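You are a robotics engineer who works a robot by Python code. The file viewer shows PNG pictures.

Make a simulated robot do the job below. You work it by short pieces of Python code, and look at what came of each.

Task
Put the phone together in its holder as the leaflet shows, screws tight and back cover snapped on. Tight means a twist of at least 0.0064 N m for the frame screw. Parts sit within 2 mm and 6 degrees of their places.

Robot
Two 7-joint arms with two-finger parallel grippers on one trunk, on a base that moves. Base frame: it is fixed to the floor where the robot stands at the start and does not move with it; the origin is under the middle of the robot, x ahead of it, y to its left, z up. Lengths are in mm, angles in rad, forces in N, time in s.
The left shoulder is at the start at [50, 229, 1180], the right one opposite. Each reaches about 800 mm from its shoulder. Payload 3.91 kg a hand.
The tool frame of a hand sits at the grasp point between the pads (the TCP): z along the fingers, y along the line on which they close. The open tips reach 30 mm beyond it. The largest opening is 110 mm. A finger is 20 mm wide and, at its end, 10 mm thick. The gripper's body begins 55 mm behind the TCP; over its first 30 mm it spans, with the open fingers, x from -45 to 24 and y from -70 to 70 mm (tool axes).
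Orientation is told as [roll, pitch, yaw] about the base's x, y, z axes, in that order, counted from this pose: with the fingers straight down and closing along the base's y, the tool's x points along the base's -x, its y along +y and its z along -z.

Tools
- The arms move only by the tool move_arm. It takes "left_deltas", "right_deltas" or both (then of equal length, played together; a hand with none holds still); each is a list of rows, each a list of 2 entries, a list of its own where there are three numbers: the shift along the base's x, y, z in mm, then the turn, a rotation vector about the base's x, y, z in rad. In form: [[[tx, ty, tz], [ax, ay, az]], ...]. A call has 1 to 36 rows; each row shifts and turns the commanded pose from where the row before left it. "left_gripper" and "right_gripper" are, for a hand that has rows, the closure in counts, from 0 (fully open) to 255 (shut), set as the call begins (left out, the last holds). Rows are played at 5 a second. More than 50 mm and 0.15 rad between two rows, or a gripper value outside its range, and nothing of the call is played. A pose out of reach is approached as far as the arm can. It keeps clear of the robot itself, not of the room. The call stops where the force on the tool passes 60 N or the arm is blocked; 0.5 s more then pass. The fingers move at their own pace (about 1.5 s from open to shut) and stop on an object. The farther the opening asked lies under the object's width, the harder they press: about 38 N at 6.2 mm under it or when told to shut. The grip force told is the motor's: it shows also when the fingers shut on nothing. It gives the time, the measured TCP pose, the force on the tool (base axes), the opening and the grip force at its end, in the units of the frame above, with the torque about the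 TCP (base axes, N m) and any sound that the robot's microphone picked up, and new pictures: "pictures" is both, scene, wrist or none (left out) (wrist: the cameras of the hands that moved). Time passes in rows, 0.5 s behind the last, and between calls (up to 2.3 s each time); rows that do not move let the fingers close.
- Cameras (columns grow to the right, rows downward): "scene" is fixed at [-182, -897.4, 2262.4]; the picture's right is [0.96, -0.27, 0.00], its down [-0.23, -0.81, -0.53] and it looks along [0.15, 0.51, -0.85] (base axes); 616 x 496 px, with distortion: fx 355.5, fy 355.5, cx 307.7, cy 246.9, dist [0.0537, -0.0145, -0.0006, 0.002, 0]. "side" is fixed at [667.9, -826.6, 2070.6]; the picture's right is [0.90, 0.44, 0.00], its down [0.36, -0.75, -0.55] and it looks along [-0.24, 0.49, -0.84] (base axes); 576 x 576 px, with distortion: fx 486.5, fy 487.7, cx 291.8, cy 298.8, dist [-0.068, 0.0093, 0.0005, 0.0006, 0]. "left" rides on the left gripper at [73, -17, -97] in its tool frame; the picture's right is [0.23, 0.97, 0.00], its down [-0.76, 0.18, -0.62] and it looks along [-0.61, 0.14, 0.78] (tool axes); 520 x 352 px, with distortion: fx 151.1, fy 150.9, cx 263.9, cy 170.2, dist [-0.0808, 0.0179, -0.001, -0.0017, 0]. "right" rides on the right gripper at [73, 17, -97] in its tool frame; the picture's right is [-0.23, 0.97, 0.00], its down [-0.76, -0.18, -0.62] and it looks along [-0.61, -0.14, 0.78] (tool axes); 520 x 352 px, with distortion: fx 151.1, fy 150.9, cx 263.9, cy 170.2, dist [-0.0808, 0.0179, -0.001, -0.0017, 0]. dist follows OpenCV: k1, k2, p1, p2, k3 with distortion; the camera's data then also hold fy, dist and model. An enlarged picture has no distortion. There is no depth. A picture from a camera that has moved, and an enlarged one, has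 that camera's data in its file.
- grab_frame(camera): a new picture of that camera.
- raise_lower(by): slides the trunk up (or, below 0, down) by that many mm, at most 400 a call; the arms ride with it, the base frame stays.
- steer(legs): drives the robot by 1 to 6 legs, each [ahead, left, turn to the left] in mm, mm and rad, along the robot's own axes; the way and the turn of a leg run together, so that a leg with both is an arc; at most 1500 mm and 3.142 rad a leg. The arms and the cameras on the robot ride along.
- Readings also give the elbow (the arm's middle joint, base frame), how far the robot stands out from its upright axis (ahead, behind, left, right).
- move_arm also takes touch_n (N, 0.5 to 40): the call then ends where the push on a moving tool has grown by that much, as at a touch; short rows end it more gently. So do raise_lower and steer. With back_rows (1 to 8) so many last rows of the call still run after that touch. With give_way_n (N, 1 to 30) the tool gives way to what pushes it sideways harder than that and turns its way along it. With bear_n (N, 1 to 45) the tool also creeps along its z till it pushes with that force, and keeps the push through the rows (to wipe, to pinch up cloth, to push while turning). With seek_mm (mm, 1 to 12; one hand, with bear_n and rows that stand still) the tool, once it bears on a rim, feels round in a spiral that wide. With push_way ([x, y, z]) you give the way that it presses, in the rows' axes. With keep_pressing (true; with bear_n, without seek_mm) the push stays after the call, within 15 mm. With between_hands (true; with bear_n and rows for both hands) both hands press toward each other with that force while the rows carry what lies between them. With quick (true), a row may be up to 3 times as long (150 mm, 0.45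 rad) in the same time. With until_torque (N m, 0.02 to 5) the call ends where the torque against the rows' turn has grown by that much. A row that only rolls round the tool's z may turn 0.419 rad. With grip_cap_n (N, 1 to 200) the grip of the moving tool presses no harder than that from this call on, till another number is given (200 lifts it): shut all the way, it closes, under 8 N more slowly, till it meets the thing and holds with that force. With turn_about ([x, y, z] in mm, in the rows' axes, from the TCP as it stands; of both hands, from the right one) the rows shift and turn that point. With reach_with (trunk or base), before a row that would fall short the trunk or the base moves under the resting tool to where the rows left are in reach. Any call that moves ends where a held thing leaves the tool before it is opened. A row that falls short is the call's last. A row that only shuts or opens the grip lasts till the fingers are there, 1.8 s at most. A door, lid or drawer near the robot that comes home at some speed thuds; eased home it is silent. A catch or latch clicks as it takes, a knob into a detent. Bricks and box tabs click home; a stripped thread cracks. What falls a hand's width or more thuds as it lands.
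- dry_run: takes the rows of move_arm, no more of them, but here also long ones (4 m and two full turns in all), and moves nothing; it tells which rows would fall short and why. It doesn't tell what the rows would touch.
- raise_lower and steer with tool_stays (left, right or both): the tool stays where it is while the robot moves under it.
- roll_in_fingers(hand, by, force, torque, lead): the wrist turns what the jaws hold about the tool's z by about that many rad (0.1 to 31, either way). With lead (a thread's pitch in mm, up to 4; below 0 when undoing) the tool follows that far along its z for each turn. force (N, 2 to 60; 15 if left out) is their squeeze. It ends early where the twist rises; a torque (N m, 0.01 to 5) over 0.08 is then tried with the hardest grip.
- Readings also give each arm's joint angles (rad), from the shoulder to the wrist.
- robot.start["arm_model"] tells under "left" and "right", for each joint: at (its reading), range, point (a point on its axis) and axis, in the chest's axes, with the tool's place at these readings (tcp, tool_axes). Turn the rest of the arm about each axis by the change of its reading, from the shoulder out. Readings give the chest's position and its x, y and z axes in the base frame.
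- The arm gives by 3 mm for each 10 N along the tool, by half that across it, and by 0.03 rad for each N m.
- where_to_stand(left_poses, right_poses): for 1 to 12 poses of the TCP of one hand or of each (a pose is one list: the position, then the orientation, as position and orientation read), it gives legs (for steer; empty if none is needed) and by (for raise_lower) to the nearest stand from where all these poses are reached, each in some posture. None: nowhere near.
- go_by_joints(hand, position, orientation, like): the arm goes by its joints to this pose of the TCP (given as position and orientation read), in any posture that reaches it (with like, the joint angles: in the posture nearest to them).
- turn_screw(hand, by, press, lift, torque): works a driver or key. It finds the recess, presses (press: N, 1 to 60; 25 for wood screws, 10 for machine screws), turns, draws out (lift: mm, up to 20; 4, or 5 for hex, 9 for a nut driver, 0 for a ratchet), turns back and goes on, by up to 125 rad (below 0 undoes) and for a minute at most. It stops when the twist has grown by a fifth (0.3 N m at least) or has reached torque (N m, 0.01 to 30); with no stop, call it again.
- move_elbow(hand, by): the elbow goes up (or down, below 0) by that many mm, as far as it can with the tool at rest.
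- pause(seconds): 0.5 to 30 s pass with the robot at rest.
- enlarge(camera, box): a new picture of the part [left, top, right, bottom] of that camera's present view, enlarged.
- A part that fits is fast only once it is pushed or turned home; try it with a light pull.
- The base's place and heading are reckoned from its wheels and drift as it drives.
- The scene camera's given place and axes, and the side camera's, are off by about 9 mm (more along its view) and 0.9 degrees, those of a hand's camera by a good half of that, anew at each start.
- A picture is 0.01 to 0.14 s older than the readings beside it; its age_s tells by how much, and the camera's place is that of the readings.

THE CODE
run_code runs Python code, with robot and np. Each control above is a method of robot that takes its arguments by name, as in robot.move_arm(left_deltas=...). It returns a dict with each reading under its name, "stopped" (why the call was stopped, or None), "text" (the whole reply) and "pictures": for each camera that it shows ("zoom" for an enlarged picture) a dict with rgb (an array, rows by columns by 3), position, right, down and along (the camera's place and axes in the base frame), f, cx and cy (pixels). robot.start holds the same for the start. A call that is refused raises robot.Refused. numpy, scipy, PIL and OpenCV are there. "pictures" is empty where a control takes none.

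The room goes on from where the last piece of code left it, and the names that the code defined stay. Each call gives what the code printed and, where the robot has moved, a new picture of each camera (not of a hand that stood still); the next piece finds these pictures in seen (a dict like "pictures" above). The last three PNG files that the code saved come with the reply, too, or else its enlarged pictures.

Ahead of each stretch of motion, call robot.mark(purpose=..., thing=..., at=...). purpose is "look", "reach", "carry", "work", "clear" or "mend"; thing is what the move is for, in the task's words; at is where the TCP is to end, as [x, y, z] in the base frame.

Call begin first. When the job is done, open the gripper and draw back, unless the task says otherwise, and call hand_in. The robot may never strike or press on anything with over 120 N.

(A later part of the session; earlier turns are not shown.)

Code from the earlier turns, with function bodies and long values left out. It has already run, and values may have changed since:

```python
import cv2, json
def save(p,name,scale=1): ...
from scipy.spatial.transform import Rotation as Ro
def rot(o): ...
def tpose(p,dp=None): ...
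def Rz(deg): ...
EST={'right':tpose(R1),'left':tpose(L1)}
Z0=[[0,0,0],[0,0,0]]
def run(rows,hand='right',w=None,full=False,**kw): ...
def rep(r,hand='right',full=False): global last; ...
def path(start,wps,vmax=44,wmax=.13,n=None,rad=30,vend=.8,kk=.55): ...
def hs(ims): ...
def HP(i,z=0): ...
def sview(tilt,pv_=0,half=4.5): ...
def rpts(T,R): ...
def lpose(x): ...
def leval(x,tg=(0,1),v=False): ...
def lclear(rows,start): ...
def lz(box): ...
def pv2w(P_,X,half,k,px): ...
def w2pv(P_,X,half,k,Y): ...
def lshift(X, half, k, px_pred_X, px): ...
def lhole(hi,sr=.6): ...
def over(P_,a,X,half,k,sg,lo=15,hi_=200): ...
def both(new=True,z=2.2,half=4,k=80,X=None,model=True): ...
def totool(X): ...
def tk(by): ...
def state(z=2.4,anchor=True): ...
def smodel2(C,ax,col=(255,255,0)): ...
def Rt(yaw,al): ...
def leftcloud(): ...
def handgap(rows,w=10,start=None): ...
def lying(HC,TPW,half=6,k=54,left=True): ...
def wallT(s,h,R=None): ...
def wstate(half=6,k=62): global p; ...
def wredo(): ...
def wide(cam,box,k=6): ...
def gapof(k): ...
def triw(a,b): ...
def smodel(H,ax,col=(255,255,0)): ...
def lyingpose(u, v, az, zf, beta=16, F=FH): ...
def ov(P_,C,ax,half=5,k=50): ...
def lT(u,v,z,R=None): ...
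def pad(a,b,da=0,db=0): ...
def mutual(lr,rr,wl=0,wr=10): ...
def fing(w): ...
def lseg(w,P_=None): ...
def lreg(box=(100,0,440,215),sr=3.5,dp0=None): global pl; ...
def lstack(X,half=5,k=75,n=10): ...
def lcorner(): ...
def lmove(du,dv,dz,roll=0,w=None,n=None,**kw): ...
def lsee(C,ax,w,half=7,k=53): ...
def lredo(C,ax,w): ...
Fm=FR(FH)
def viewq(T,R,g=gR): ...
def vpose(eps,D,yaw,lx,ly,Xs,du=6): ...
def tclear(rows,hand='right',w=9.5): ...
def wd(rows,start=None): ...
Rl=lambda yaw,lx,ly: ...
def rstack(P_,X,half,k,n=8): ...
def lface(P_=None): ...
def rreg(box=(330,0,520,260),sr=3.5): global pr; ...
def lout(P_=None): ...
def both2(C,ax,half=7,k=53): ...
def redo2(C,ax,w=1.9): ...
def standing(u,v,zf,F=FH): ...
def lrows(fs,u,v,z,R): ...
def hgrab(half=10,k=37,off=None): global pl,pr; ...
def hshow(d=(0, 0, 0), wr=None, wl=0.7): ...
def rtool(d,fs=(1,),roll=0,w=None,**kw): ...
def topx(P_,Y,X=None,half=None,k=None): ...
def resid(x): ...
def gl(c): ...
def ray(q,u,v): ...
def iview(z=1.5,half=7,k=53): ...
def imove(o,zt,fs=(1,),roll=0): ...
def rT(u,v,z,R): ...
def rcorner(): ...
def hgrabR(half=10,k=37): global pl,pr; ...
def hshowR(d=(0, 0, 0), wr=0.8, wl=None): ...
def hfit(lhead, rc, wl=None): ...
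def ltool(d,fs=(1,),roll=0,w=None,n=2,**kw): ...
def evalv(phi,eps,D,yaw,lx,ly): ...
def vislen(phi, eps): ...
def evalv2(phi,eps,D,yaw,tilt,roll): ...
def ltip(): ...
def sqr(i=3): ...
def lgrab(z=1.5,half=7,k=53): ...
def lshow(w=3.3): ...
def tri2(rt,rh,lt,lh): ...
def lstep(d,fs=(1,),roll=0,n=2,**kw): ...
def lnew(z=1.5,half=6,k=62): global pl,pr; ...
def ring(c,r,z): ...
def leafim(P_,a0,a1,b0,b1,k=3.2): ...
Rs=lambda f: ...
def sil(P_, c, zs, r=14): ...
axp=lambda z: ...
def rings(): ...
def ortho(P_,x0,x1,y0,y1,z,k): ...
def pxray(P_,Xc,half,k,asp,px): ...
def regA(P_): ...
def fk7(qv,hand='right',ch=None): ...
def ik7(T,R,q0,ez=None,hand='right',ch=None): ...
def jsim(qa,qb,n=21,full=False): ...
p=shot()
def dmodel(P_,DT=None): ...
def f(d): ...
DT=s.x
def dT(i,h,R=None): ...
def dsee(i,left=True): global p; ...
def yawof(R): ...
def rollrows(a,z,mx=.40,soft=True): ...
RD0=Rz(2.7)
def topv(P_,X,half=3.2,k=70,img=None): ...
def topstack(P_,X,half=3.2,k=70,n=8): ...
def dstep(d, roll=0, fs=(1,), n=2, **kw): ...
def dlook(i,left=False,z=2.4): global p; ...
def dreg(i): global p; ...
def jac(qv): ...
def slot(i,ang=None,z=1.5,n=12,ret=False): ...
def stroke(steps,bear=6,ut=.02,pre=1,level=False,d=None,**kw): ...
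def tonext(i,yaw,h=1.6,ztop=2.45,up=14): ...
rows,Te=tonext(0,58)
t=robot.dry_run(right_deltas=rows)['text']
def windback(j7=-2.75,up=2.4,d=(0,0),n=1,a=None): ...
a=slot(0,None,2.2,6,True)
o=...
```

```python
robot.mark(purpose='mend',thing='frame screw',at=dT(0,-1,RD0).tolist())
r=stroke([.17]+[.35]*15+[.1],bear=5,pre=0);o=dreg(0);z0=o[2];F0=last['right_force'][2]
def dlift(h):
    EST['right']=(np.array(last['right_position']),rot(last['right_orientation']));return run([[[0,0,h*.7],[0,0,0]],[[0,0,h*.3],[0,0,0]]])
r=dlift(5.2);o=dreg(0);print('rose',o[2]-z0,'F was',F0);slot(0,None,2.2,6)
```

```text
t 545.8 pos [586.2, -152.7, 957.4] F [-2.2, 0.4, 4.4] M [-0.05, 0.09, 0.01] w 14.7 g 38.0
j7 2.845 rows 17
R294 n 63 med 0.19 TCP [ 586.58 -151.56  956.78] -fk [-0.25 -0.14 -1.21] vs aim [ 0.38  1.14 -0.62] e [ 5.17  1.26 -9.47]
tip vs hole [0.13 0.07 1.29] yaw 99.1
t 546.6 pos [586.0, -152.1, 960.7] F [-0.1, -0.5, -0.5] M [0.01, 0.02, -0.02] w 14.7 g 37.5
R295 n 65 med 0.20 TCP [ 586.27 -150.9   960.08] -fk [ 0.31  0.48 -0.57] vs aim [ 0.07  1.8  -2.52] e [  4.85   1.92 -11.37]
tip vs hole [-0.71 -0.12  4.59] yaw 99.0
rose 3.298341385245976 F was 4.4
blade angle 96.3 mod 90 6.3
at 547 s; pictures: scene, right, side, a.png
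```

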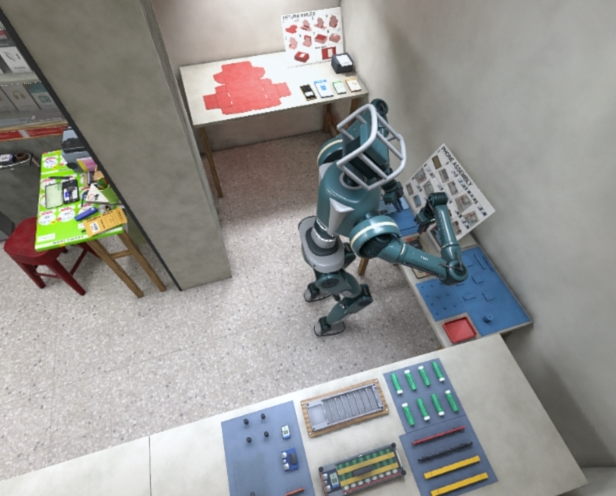

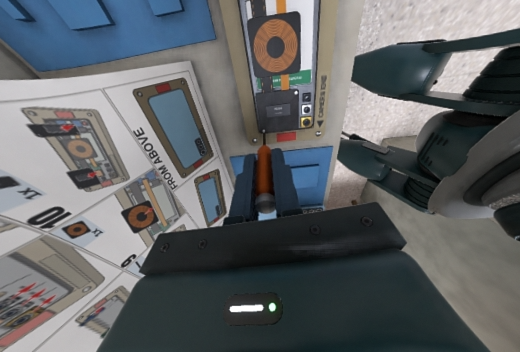

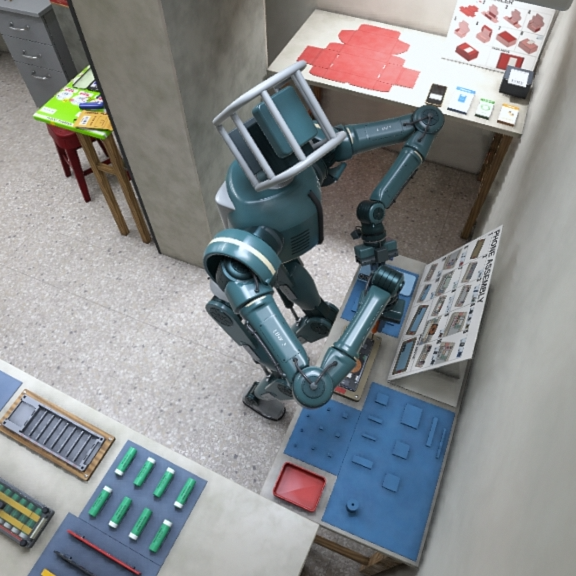

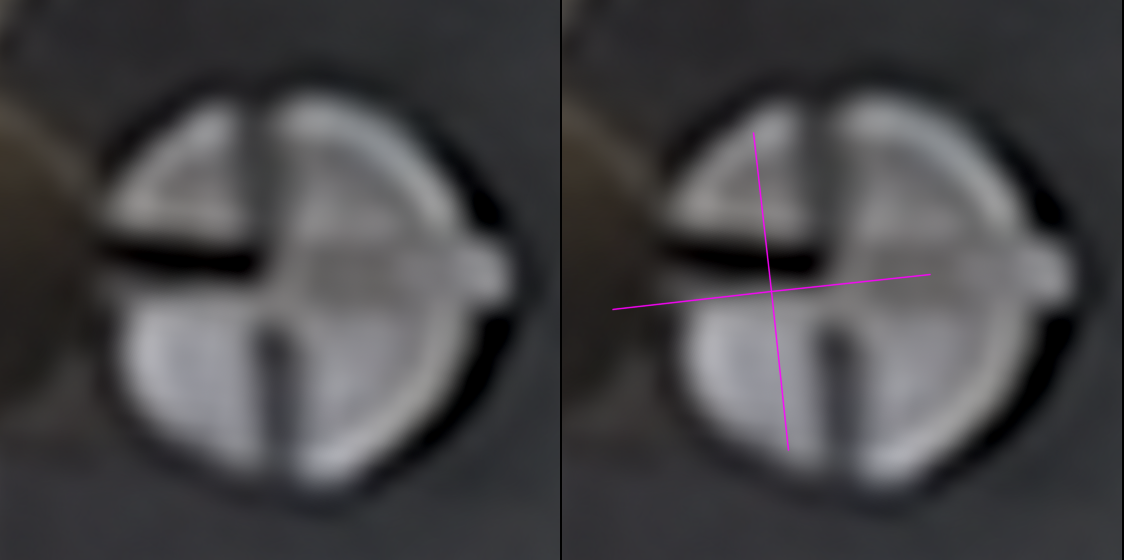

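```python
def wb(j7=-2.75,d=(0,0,0),a=None):
    T_,R_=np.array(last['right_position']),rot(last['right_orientation']);Rm_=tpose(p)[1]
    lv=Ro.from_matrix(Rz(yawof(Rm_))@Rm_.T).as_rotvec();z=Ro.from_rotvec(lv).as_matrix()@R_[:,2]
    a=last['right_joint angles'][6]-j7 if a is None else a
    rows=rollrows(-a,z,.41);rows=[[(Fm@np.array(d,float)).tolist(),(lv+z*-.1).tolist()]]+rollrows(-a+.1,z,.41)
    r=robot.move_arm(right_deltas=rows+[Z0],turn_about=(R_@DT).tolist());rep(r);EST['right']=(np.array(r['right_position']),rot(r['right_orientation']));print('j7',r['right_joint angles'][6]);return r
FULL=[.17]+[.35]*15+[.08]
def cycle(i,ztop,steps=FULL,bear=5,wind=True,lift=4.6,lim=.95):
    ims=[]
    if wind: wb()
    o=dreg(i);ims.append(slot(i,None,ztop,6,True))
    if np.hypot(o[0],o[1])<lim and o[2]>ztop+.2:
        r=stroke(steps,bear=bear,pre=2);o=dreg(i);ims.append(slot(i,None,ztop-.3,6,True))
        if not r['stopped'] and lift: dlift(lift);o=dreg(i);ims.append(slot(i,None,ztop-.3,6,True))
    save(hs([cv2.resize(x,(480,480),interpolation=cv2.INTER_AREA) for x in ims]),'a.png');return o
robot.mark(purpose='work',thing='frame screw',at=dT(0,-1,RD0).tolist())
o=cycle(0,2.25)
```

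```text
t 550.3 pos [588.6, -153.1, 961.0] F [-0.6, -0.5, -0.2] M [-0.01, 0.01, 0.0] w 14.7 g 37.5
j7 -2.745
   (trunk moved)
R296 n 47 med 0.15 TCP [ 589.02 -152.52  959.76] -fk [-0.03  0.2  -0.06] vs aim [ 0.42  0.58 -1.24] e [  7.61   0.3  -11.68]
tip vs hole [-0.29  1.86  4.27] yaw 59.9
blade angle 57.2 mod 90 -32.8
at 550 s; pictures: scene, right, side, a.png
```

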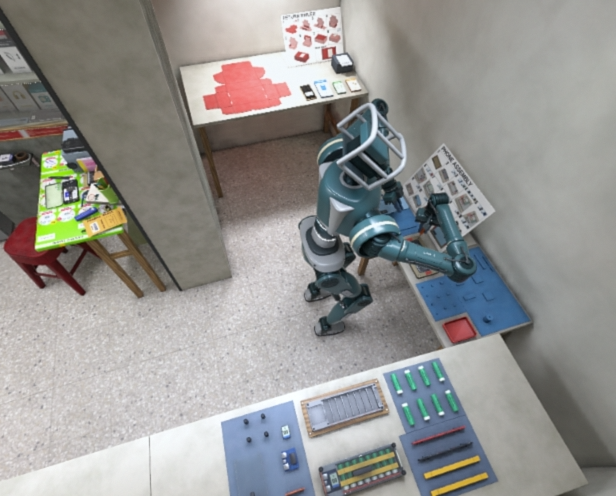

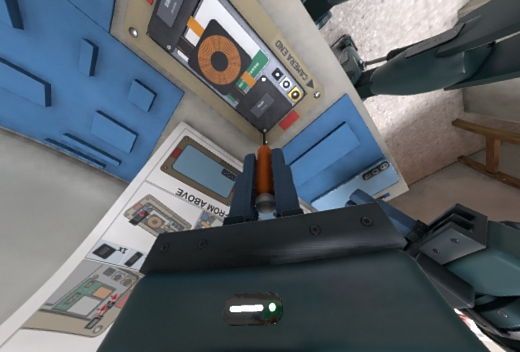

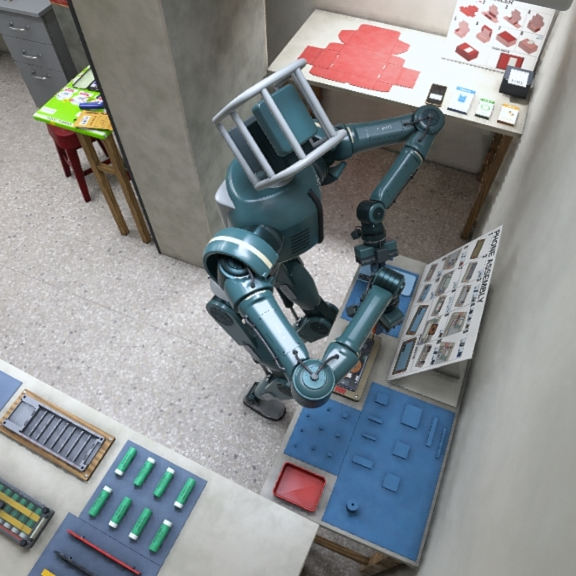

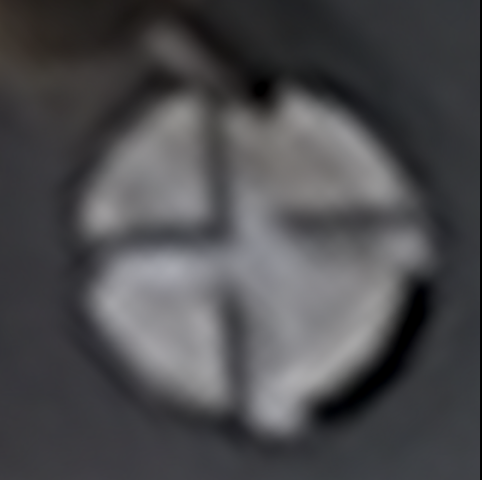

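```python
r=dstep([.25,-1.2,-.7],0,(.65,.35),n=1);o=cycle(0,2.25,wind=False)
```

```text
t 551.0 pos [586.2, -154.1, 958.4] F [0.5, 0.0, -0.2] M [-0.02, -0.02, 0.03] w 14.7 g 38.6
R297 n 47 med 0.15 TCP [ 587.35 -153.37  958.4 ] -fk [0.88 0.03 0.3 ] vs aim [-0.06  0.03 -1.9 ] e [  7.13  -0.24 -12.34]
tip vs hole [0.48 0.1  2.92] yaw 60.0
blade angle 57.3 mod 90 -32.7
t 555.3 pos [585.6, -153.0, 958.3] F [-0.6, -1.4, 4.3] M [-0.07, 0.01, 0.01] w 14.7 g 38.7
j7 2.721 rows 19
R298 n 62 med 0.19 TCP [ 586.77 -152.24  957.46] -fk [0.23 0.1  0.08] vs aim [ 1.17  0.76 -0.84] e [  6.54   0.89 -13.29]
tip vs hole [-0.02  0.39  1.97] yaw 104.9
blade angle 102.2 mod 90 12.2
t 556.1 pos [585.7, -152.4, 959.1] F [0.6, 0.2, -0.6] M [0.0, 0.0, 0.01] w 14.7 g 38.7
   (estimate reset to the reading)
R299 n 65 med 0.18 TCP [ 586.1  -152.05  959.35] -fk [-0.02  0.34  1.2 ] vs aim [0.4  0.35 0.25] e [  5.88   1.07 -16.  ]
tip vs hole [-0.26 -0.34  3.86] yaw 104.8
blade angle 102.1 mod 90 12.1
at 556 s; pictures: scene, right, side, a.png
```

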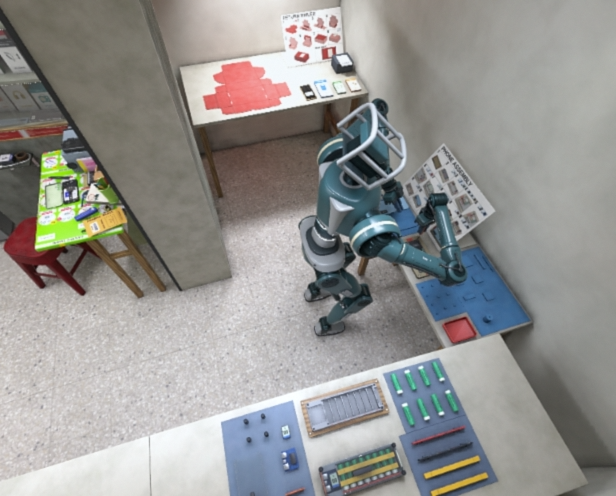

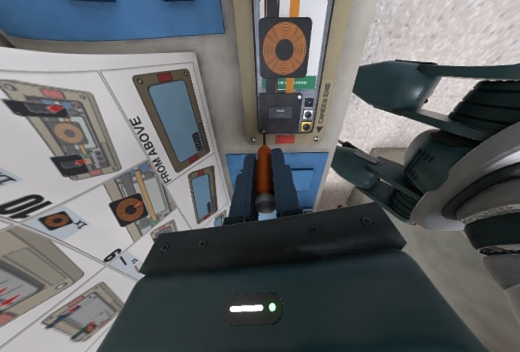

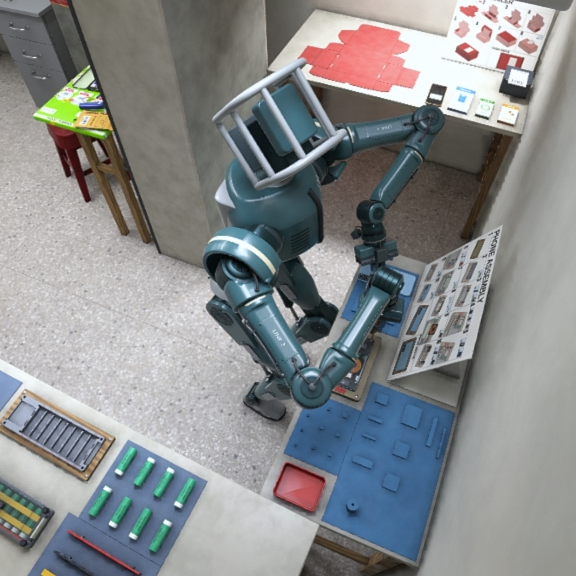

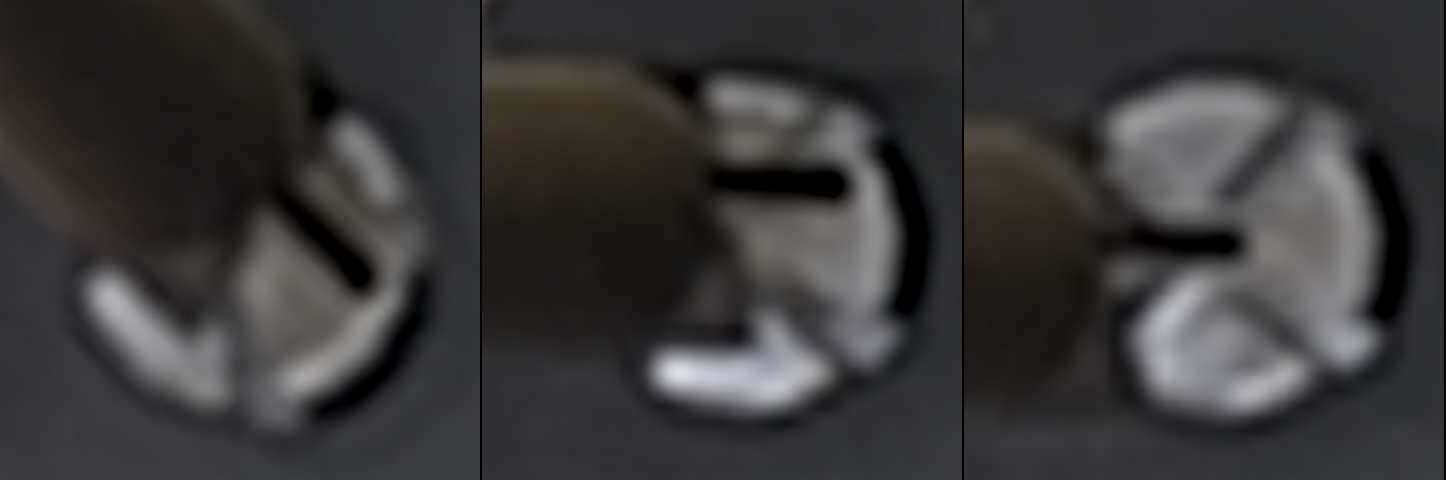

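```python
wb(d=(0,-.3,-.5));o=cycle(0,1.95,wind=False)
```

```text
t 559.7 pos [587.5, -151.8, 958.9] F [0.6, -0.3, -0.2] M [0.0, -0.02, -0.01] w 14.7 g 38.4
j7 -2.726
R300 n 28 med 0.33 TCP [ 588.28 -151.45  958.47] -fk [ 0.41 -0.38  2.4 ] vs aim [ 0.78  0.35 -0.43] e [  8.05   1.68 -16.88]
tip vs hole [-0.5   0.54  2.99] yaw 59.5
blade angle 56.8 mod 90 -33.2
t 564.0 pos [585.8, -151.8, 957.3] F [-1.6, -0.5, 4.0] M [-0.01, 0.07, 0.01] w 14.7 g 38.0
j7 2.731 rows 19
R301 n 62 med 0.18 TCP [ 586.26 -151.37  957.15] -fk [-0.21  0.42  2.69] vs aim [ 0.46  0.43 -0.15] e [  6.04   1.75 -18.2 ]
tip vs hole [-0.56 -0.09  1.66] yaw 104.4
blade angle 101.7 mod 90 11.7
t 564.5 pos [585.9, -153.8, 959.3] F [0.2, -0.1, -0.3] M [0.0, 0.02, 0.0] w 14.7 g 38.2
R302 n 64 med 0.18 TCP [ 585.94 -151.98  959.23] -fk [-0.23  0.19  0.1 ] vs aim [ 0.14 -0.18 -2.67] e [  5.71   1.15 -20.72]
tip vs hole [ 0.18 -0.21  3.74] yaw 104.4
blade angle 101.7 mod 90 11.7
at 565 s; pictures: scene, side, a.png
```

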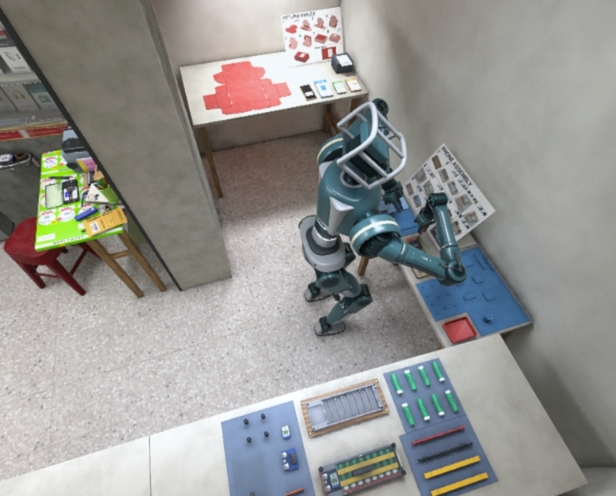

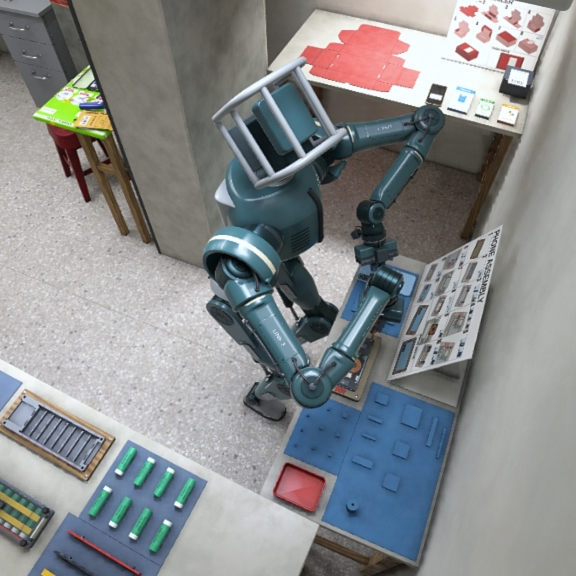

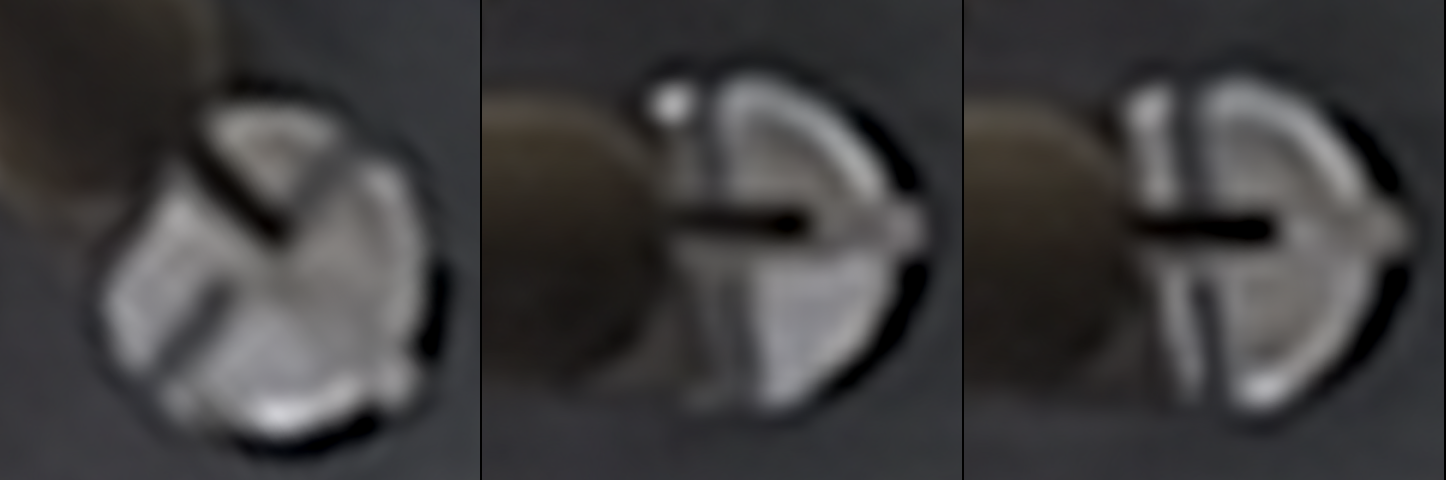

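```python
wb(a=np.radians(248),d=(0,-.1,-.6));o=cycle(0,1.65,steps=[.1]*12,bear=10,wind=False,lift=0,lim=.8)
```

```text
t 567.5 pos [586.0, -153.2, 960.1] F [0.4, -0.6, 0.2] M [-0.01, 0.01, 0.01] w 14.7 g 37.8
j7 -1.555
   (trunk moved)
R303 n 60 med 0.23 TCP [ 588.11 -152.02  959.85] -fk [ 0.65  0.69 -0.28] vs aim [ 2.11  1.18 -0.25] e [  7.89   1.11 -20.09]
tip vs hole [-0.59  0.65  4.37] yaw -7.9
blade angle -10.6 mod 90 -10.6
at 567 s; pictures: scene, right, side, a.png
```

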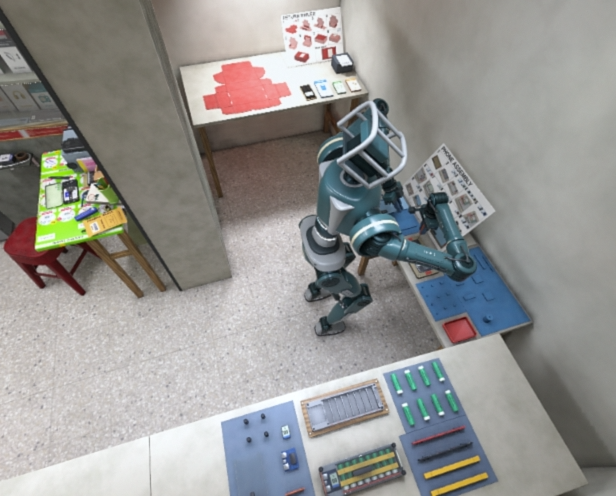

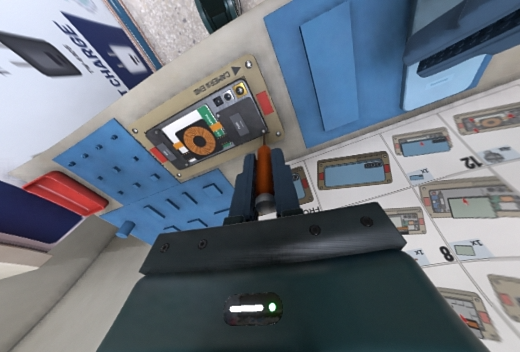

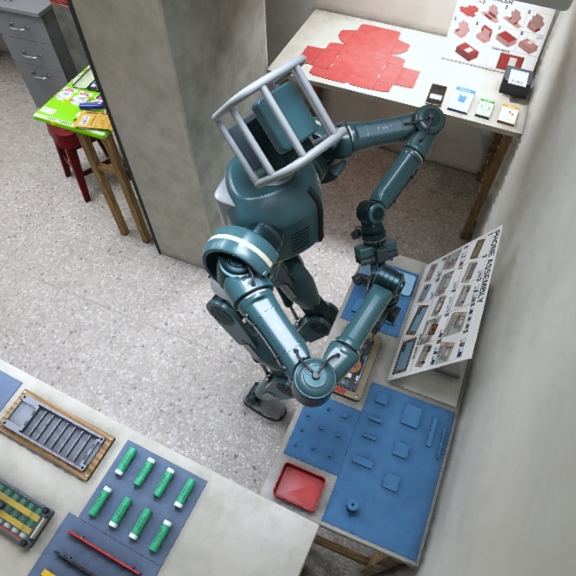

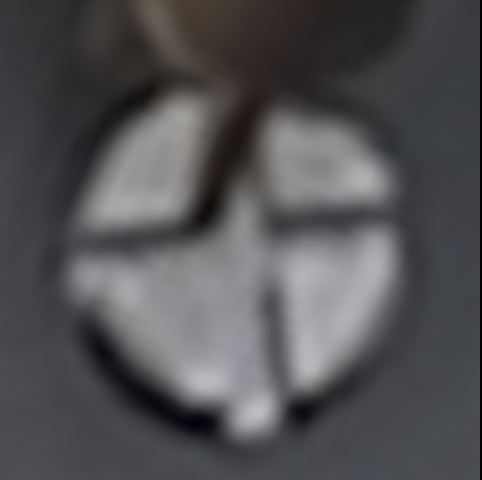

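```python
r=dstep([.3,-.4,-1.8],0,(.65,.35),n=1);o=cycle(0,1.65,steps=[.1]*12,bear=10,wind=False,lift=0,lim=.85)
```

```text
t 568.1 pos [587.7, -153.4, 956.5] F [0.2, -0.6, 1.7] M [0.01, -0.04, 0.02] w 14.7 g 38.5
R304 n 60 med 0.26 TCP [ 588.12 -153.07  957.24] -fk [-0.11  0.14  0.2 ] vs aim [ 2.5   0.45 -1.06] e [  8.28   0.38 -20.91]
tip vs hole [0.48 0.6  1.75] yaw -7.8
blade angle -10.5 mod 90 -10.5
at 568 s; pictures: scene, side, a.png
```

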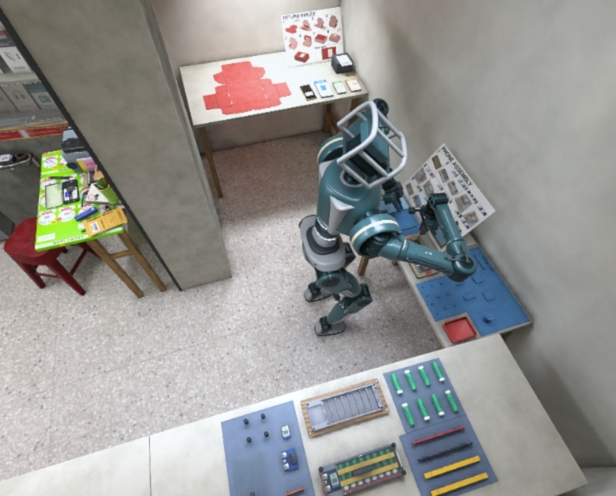

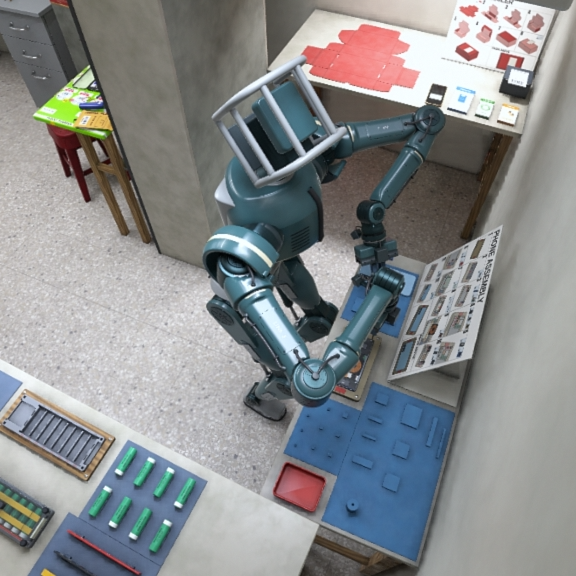

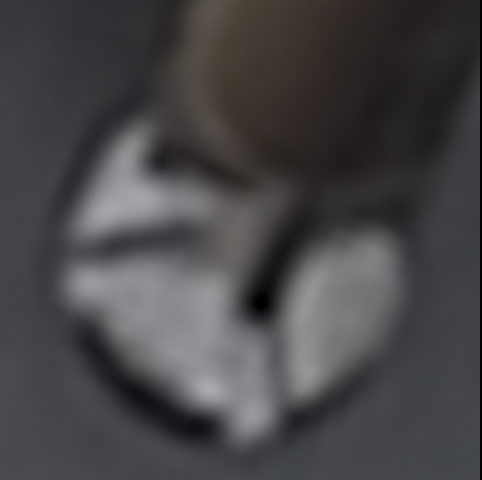

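```python
r=stroke([.1]*12,bear=10,pre=2,level=True,d=(-.3,-1.0,0));o=dreg(0);slot(0,None,1.55)
```

```text
t 568.9 pos [587.4, -153.3, 956.4] F [-0.4, -0.8, 0.6] M [0.0, -0.04, 0.0] w 14.7 g 37.7 STOP stopped in row 2 (right hand): the torque grew by the amount asked; the commanded pose is now the measured one
    ['stopped in row 2 (right hand): the torque grew by the amount asked; the commanded pose is now the measured one']
j7 -1.557 rows 15
R305 n 60 med 0.24 TCP [ 587.85 -153.01  957.25] -fk [ 0.15 -0.32 -0.55] vs aim [0.45 0.29 0.85] e [  8.01   0.43 -20.9 ]
tip vs hole [0.39 0.32 1.76] yaw -7.8
blade angle -10.5 mod 90 -10.5
at 569 s; pictures: scene, side, a.png
```

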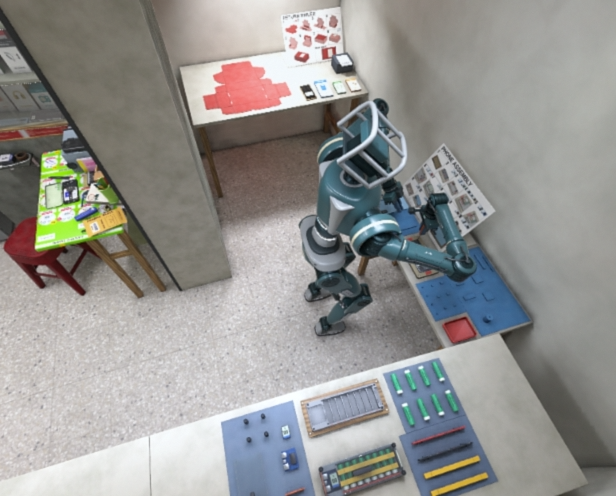

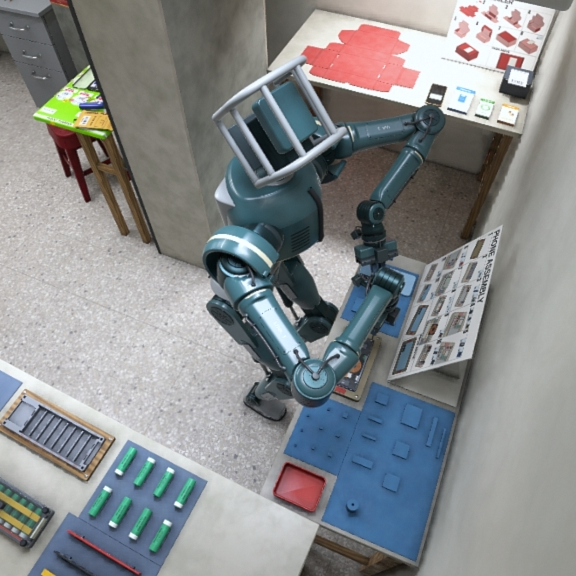

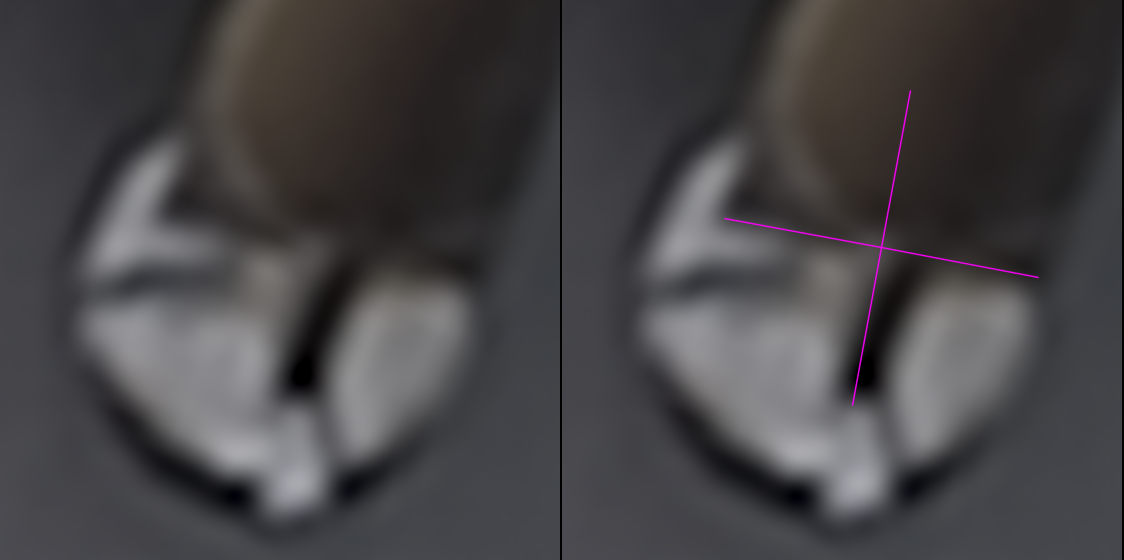

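```python
r=stroke([.1]*12,bear=10,pre=3);o=dreg(0);slot(0,None,1.55)
```

```text
t 572.3 pos [587.1, -154.5, 956.6] F [-1.5, 0.0, 9.1] M [-0.08, 0.08, 0.01] w 14.7 g 38.3
j7 -0.361 rows 15
R306 n 65 med 0.17 TCP [ 586.58 -153.05  956.96] -fk [-0.19  0.09  0.23] vs aim [-0.52  1.45  0.36] e [  6.74   0.39 -21.19]
tip vs hole [ 0.65 -0.1   1.47] yaw -76.2
blade angle -78.9 mod 90 11.1
at 572 s; pictures: scene, right, side, a.png
```

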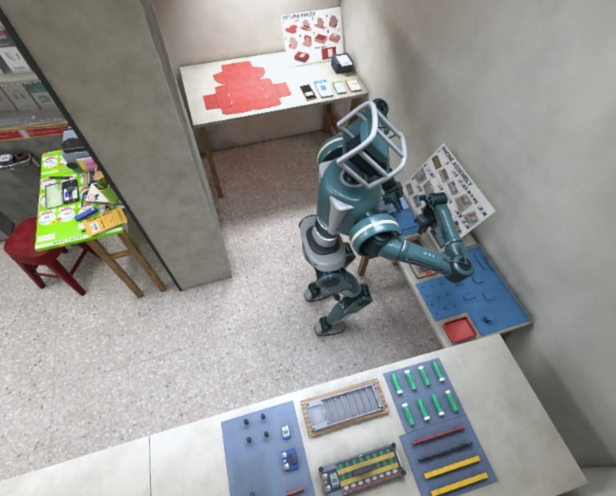

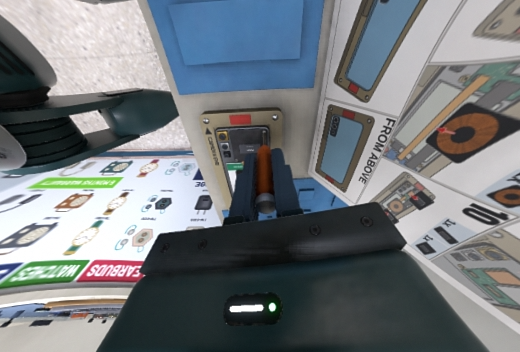

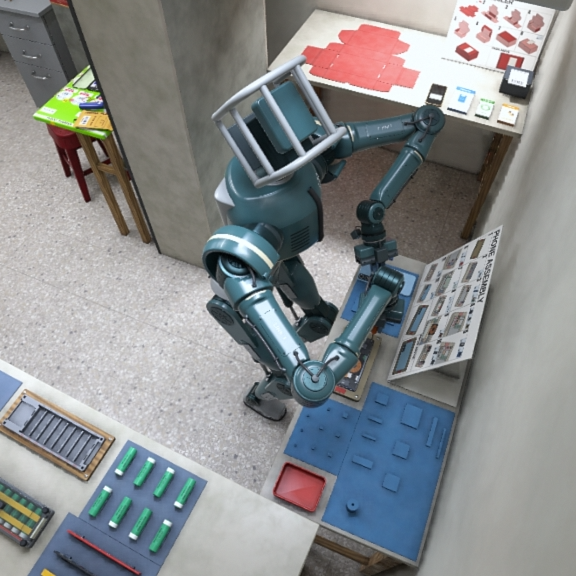

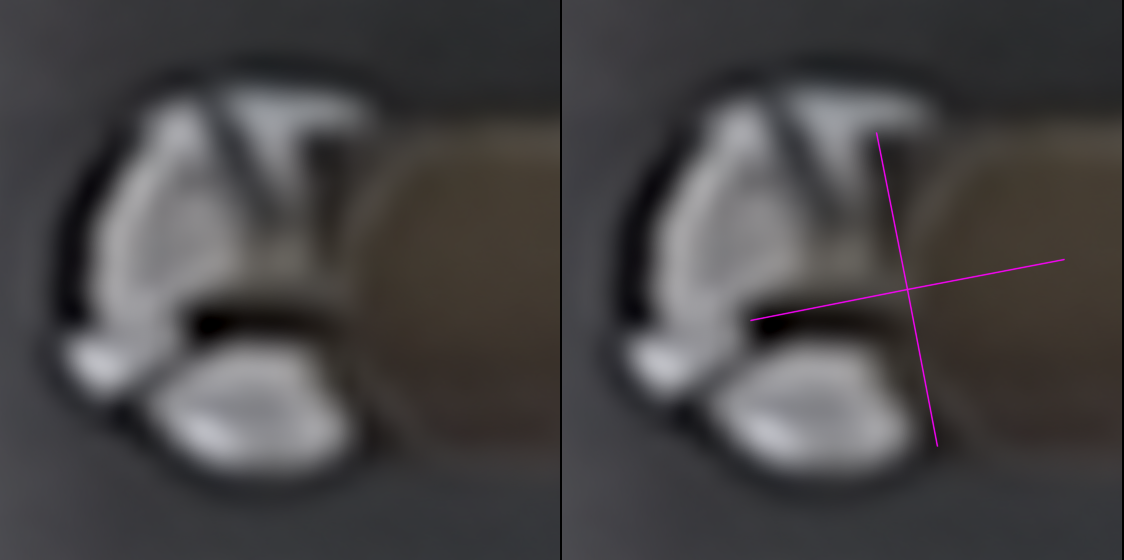

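```python
r=stroke([.1]*11,bear=10,pre=0);o=dreg(0);slot(0,None,1.5)
```

```text
t 575.7 pos [584.5, -152.8, 956.4] F [0.4, 1.0, 1.5] M [0.01, 0.01, -0.03] w 14.7 g 38.2 STOP stopped in row 11 (right hand): the torque grew by the amount asked; the commanded pose is now the measured one
    ['stopped in row 11 (right hand): the torque grew by the amount asked; the commanded pose is now the measured one']
j7 0.614 rows 11
R307 n 44 med 0.36 TCP [ 584.88 -152.64  957.06] -fk [-0.23  0.38 -0.25] vs aim [0.38 0.16 0.66] e [  5.04   0.8  -21.08]
tip vs hole [ 0.25 -0.49  1.58] yaw -132.2
blade angle -134.9 mod 90 -44.9
at 576 s; pictures: scene, right, side, a.png
```

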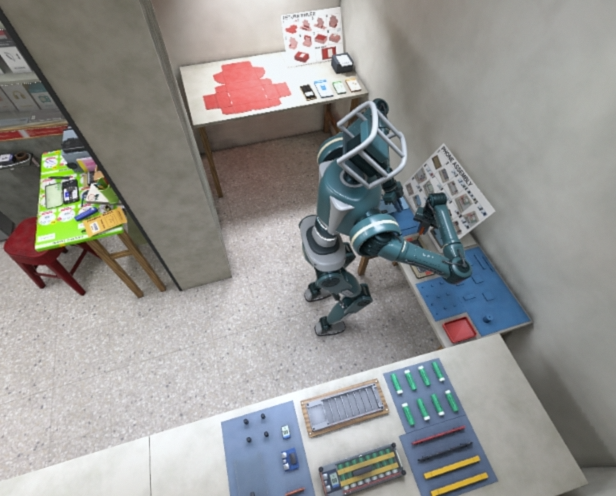

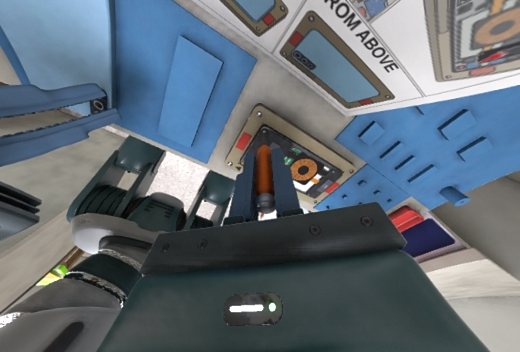

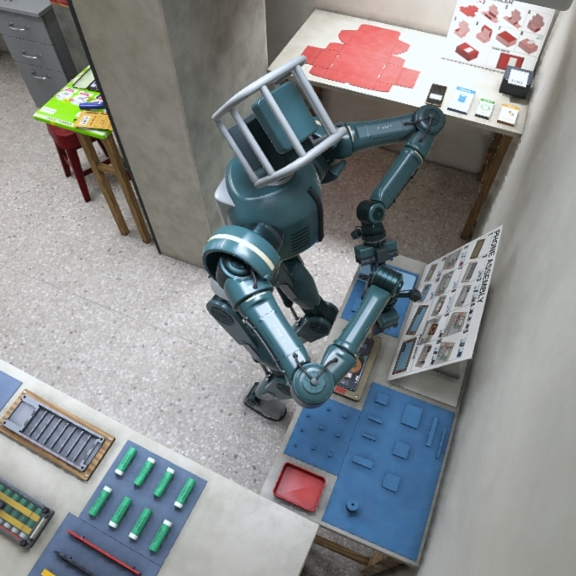

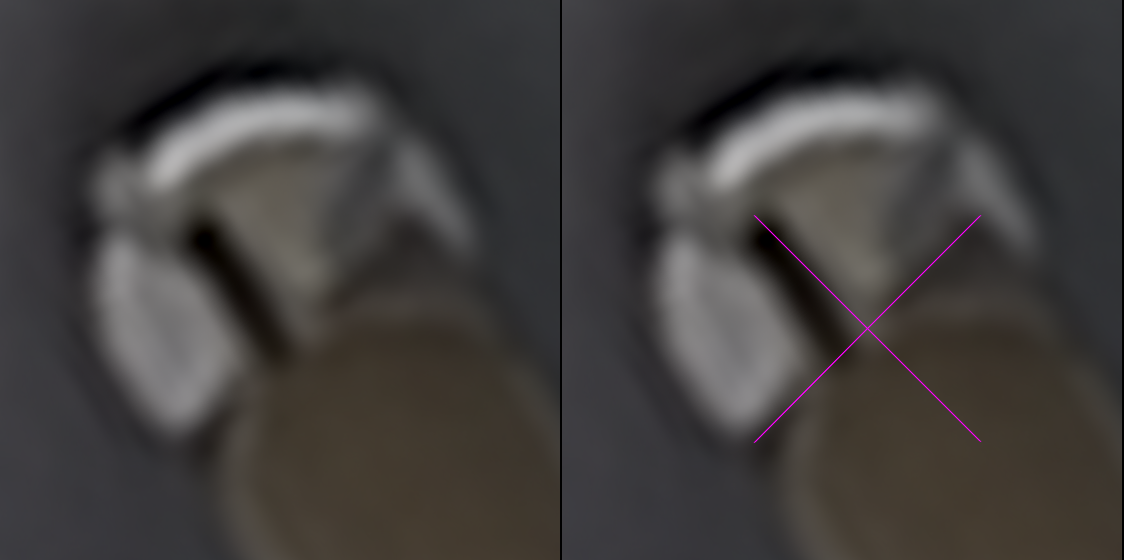

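```python
r=stroke([.035]*8,bear=10,pre=3);o=dreg(0);slot(0,-28,1.5)
```

```text
t 577.2 pos [584.4, -152.6, 956.4] F [-1.0, -0.9, 1.7] M [-0.07, 0.04, -0.03] w 14.7 g 38.0 STOP stopped in row 6 (right hand): the torque grew by the amount asked; the commanded pose is now the measured one
    ['stopped in row 6 (right hand): the torque grew by the amount asked; the commanded pose is now the measured one']
j7 0.637 rows 11
R308 n 44 med 0.44 TCP [ 584.67 -152.52  957.09] -fk [-0.67  0.54 -0.1 ] vs aim [0.27 0.08 0.69] e [  4.83   0.93 -21.06]
tip vs hole [ 0.24 -0.59  1.61] yaw -133.5
blade angle -136.2 mod 90 43.8
at 577 s; pictures: scene, side, a.png
```

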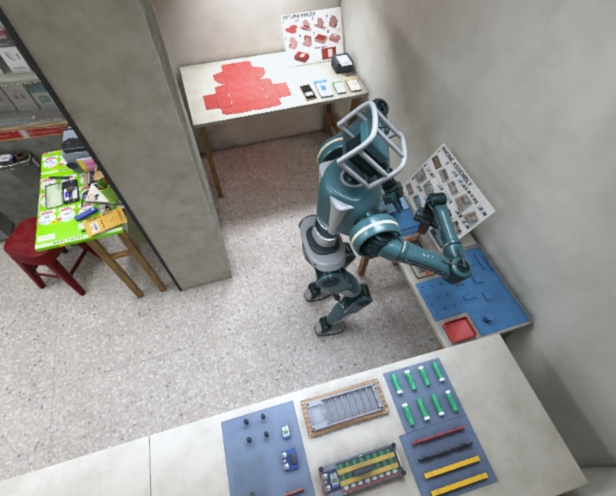

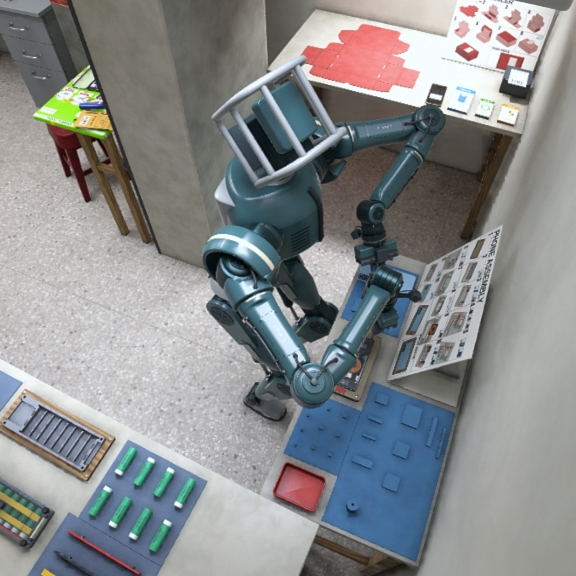

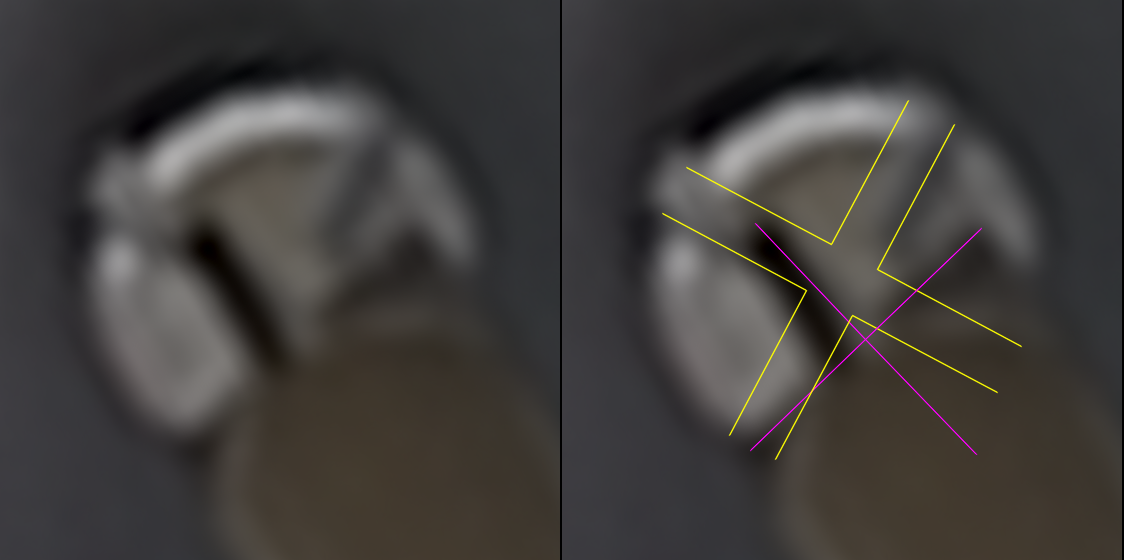

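```python
rows,Te=tonext(1,61,h=1.5,ztop=2.55,up=10);print(len(rows));mutual([Z0]*len(rows),rows,9,15);wd(rows)
t=robot.dry_run(right_deltas=rows)['text'];print(t)
if 'every row is in reach' in t:
    robot.mark(purpose='carry',thing='screwdriver',at=Te.tolist());r=run(rows);print(last['right_joint angles']);o=dlook(1,False,2.55)
```

```text
30
hands / left-table / left-holder
[[ 93.  94.  96.  99.  99.  90.  80.  72.  69.  69.  67.  69.  76.  81.  92.  99.  99.  99.  99.  99.  99.  99.  99.  99.  99.  99.  99.  99.  99.  99.]
 [ 67.  67.  67.  67.  67.  67.  67.  67.  67.  67.  67.  67.  67.  67.  67.  67.  67.  67.  67.  67.  67.  67.  67.  67.  67.  67.  67.  67.  67.  67.]
 [122. 122. 122. 122. 122. 122. 122. 122. 122. 122. 122. 122. 122. 122. 122. 122. 122. 122. 122. 122. 122. 122. 122. 122. 122. 122. 122. 122. 122. 122.]]
wrist distance [344. 344. 343. 340. 337. 335. 333. 331. 329. 326. 324. 322. 320. 317. 315. 313. 311. 309. 307. 304. 302. 300. 297. 295. 293. 293. 293. 294. 294. 294.]
every row is in reach
t 583.4 pos [547.4, -197.8, 958.5] F [-0.2, -0.3, 0.2] M [0.03, 0.01, -0.01] w 14.7 g 37.7
[1.368, 0.803, -1.471, 2.272, -1.71, 1.623, -2.737]
   (trunk moved)
R309 n 36 med 0.22 TCP [ 547.9  -196.55  959.54] -fk [-0.13  1.12  0.37] vs aim [ 1.71  0.88 -0.51] e [  6.54   1.81 -21.56]
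tip vs head top [-0.96  1.85  1.6 ] tilt [ 0.1  -0.06 -0.  ] yaw 60.9
at 583 s; pictures: scene, right, side, a.png
```

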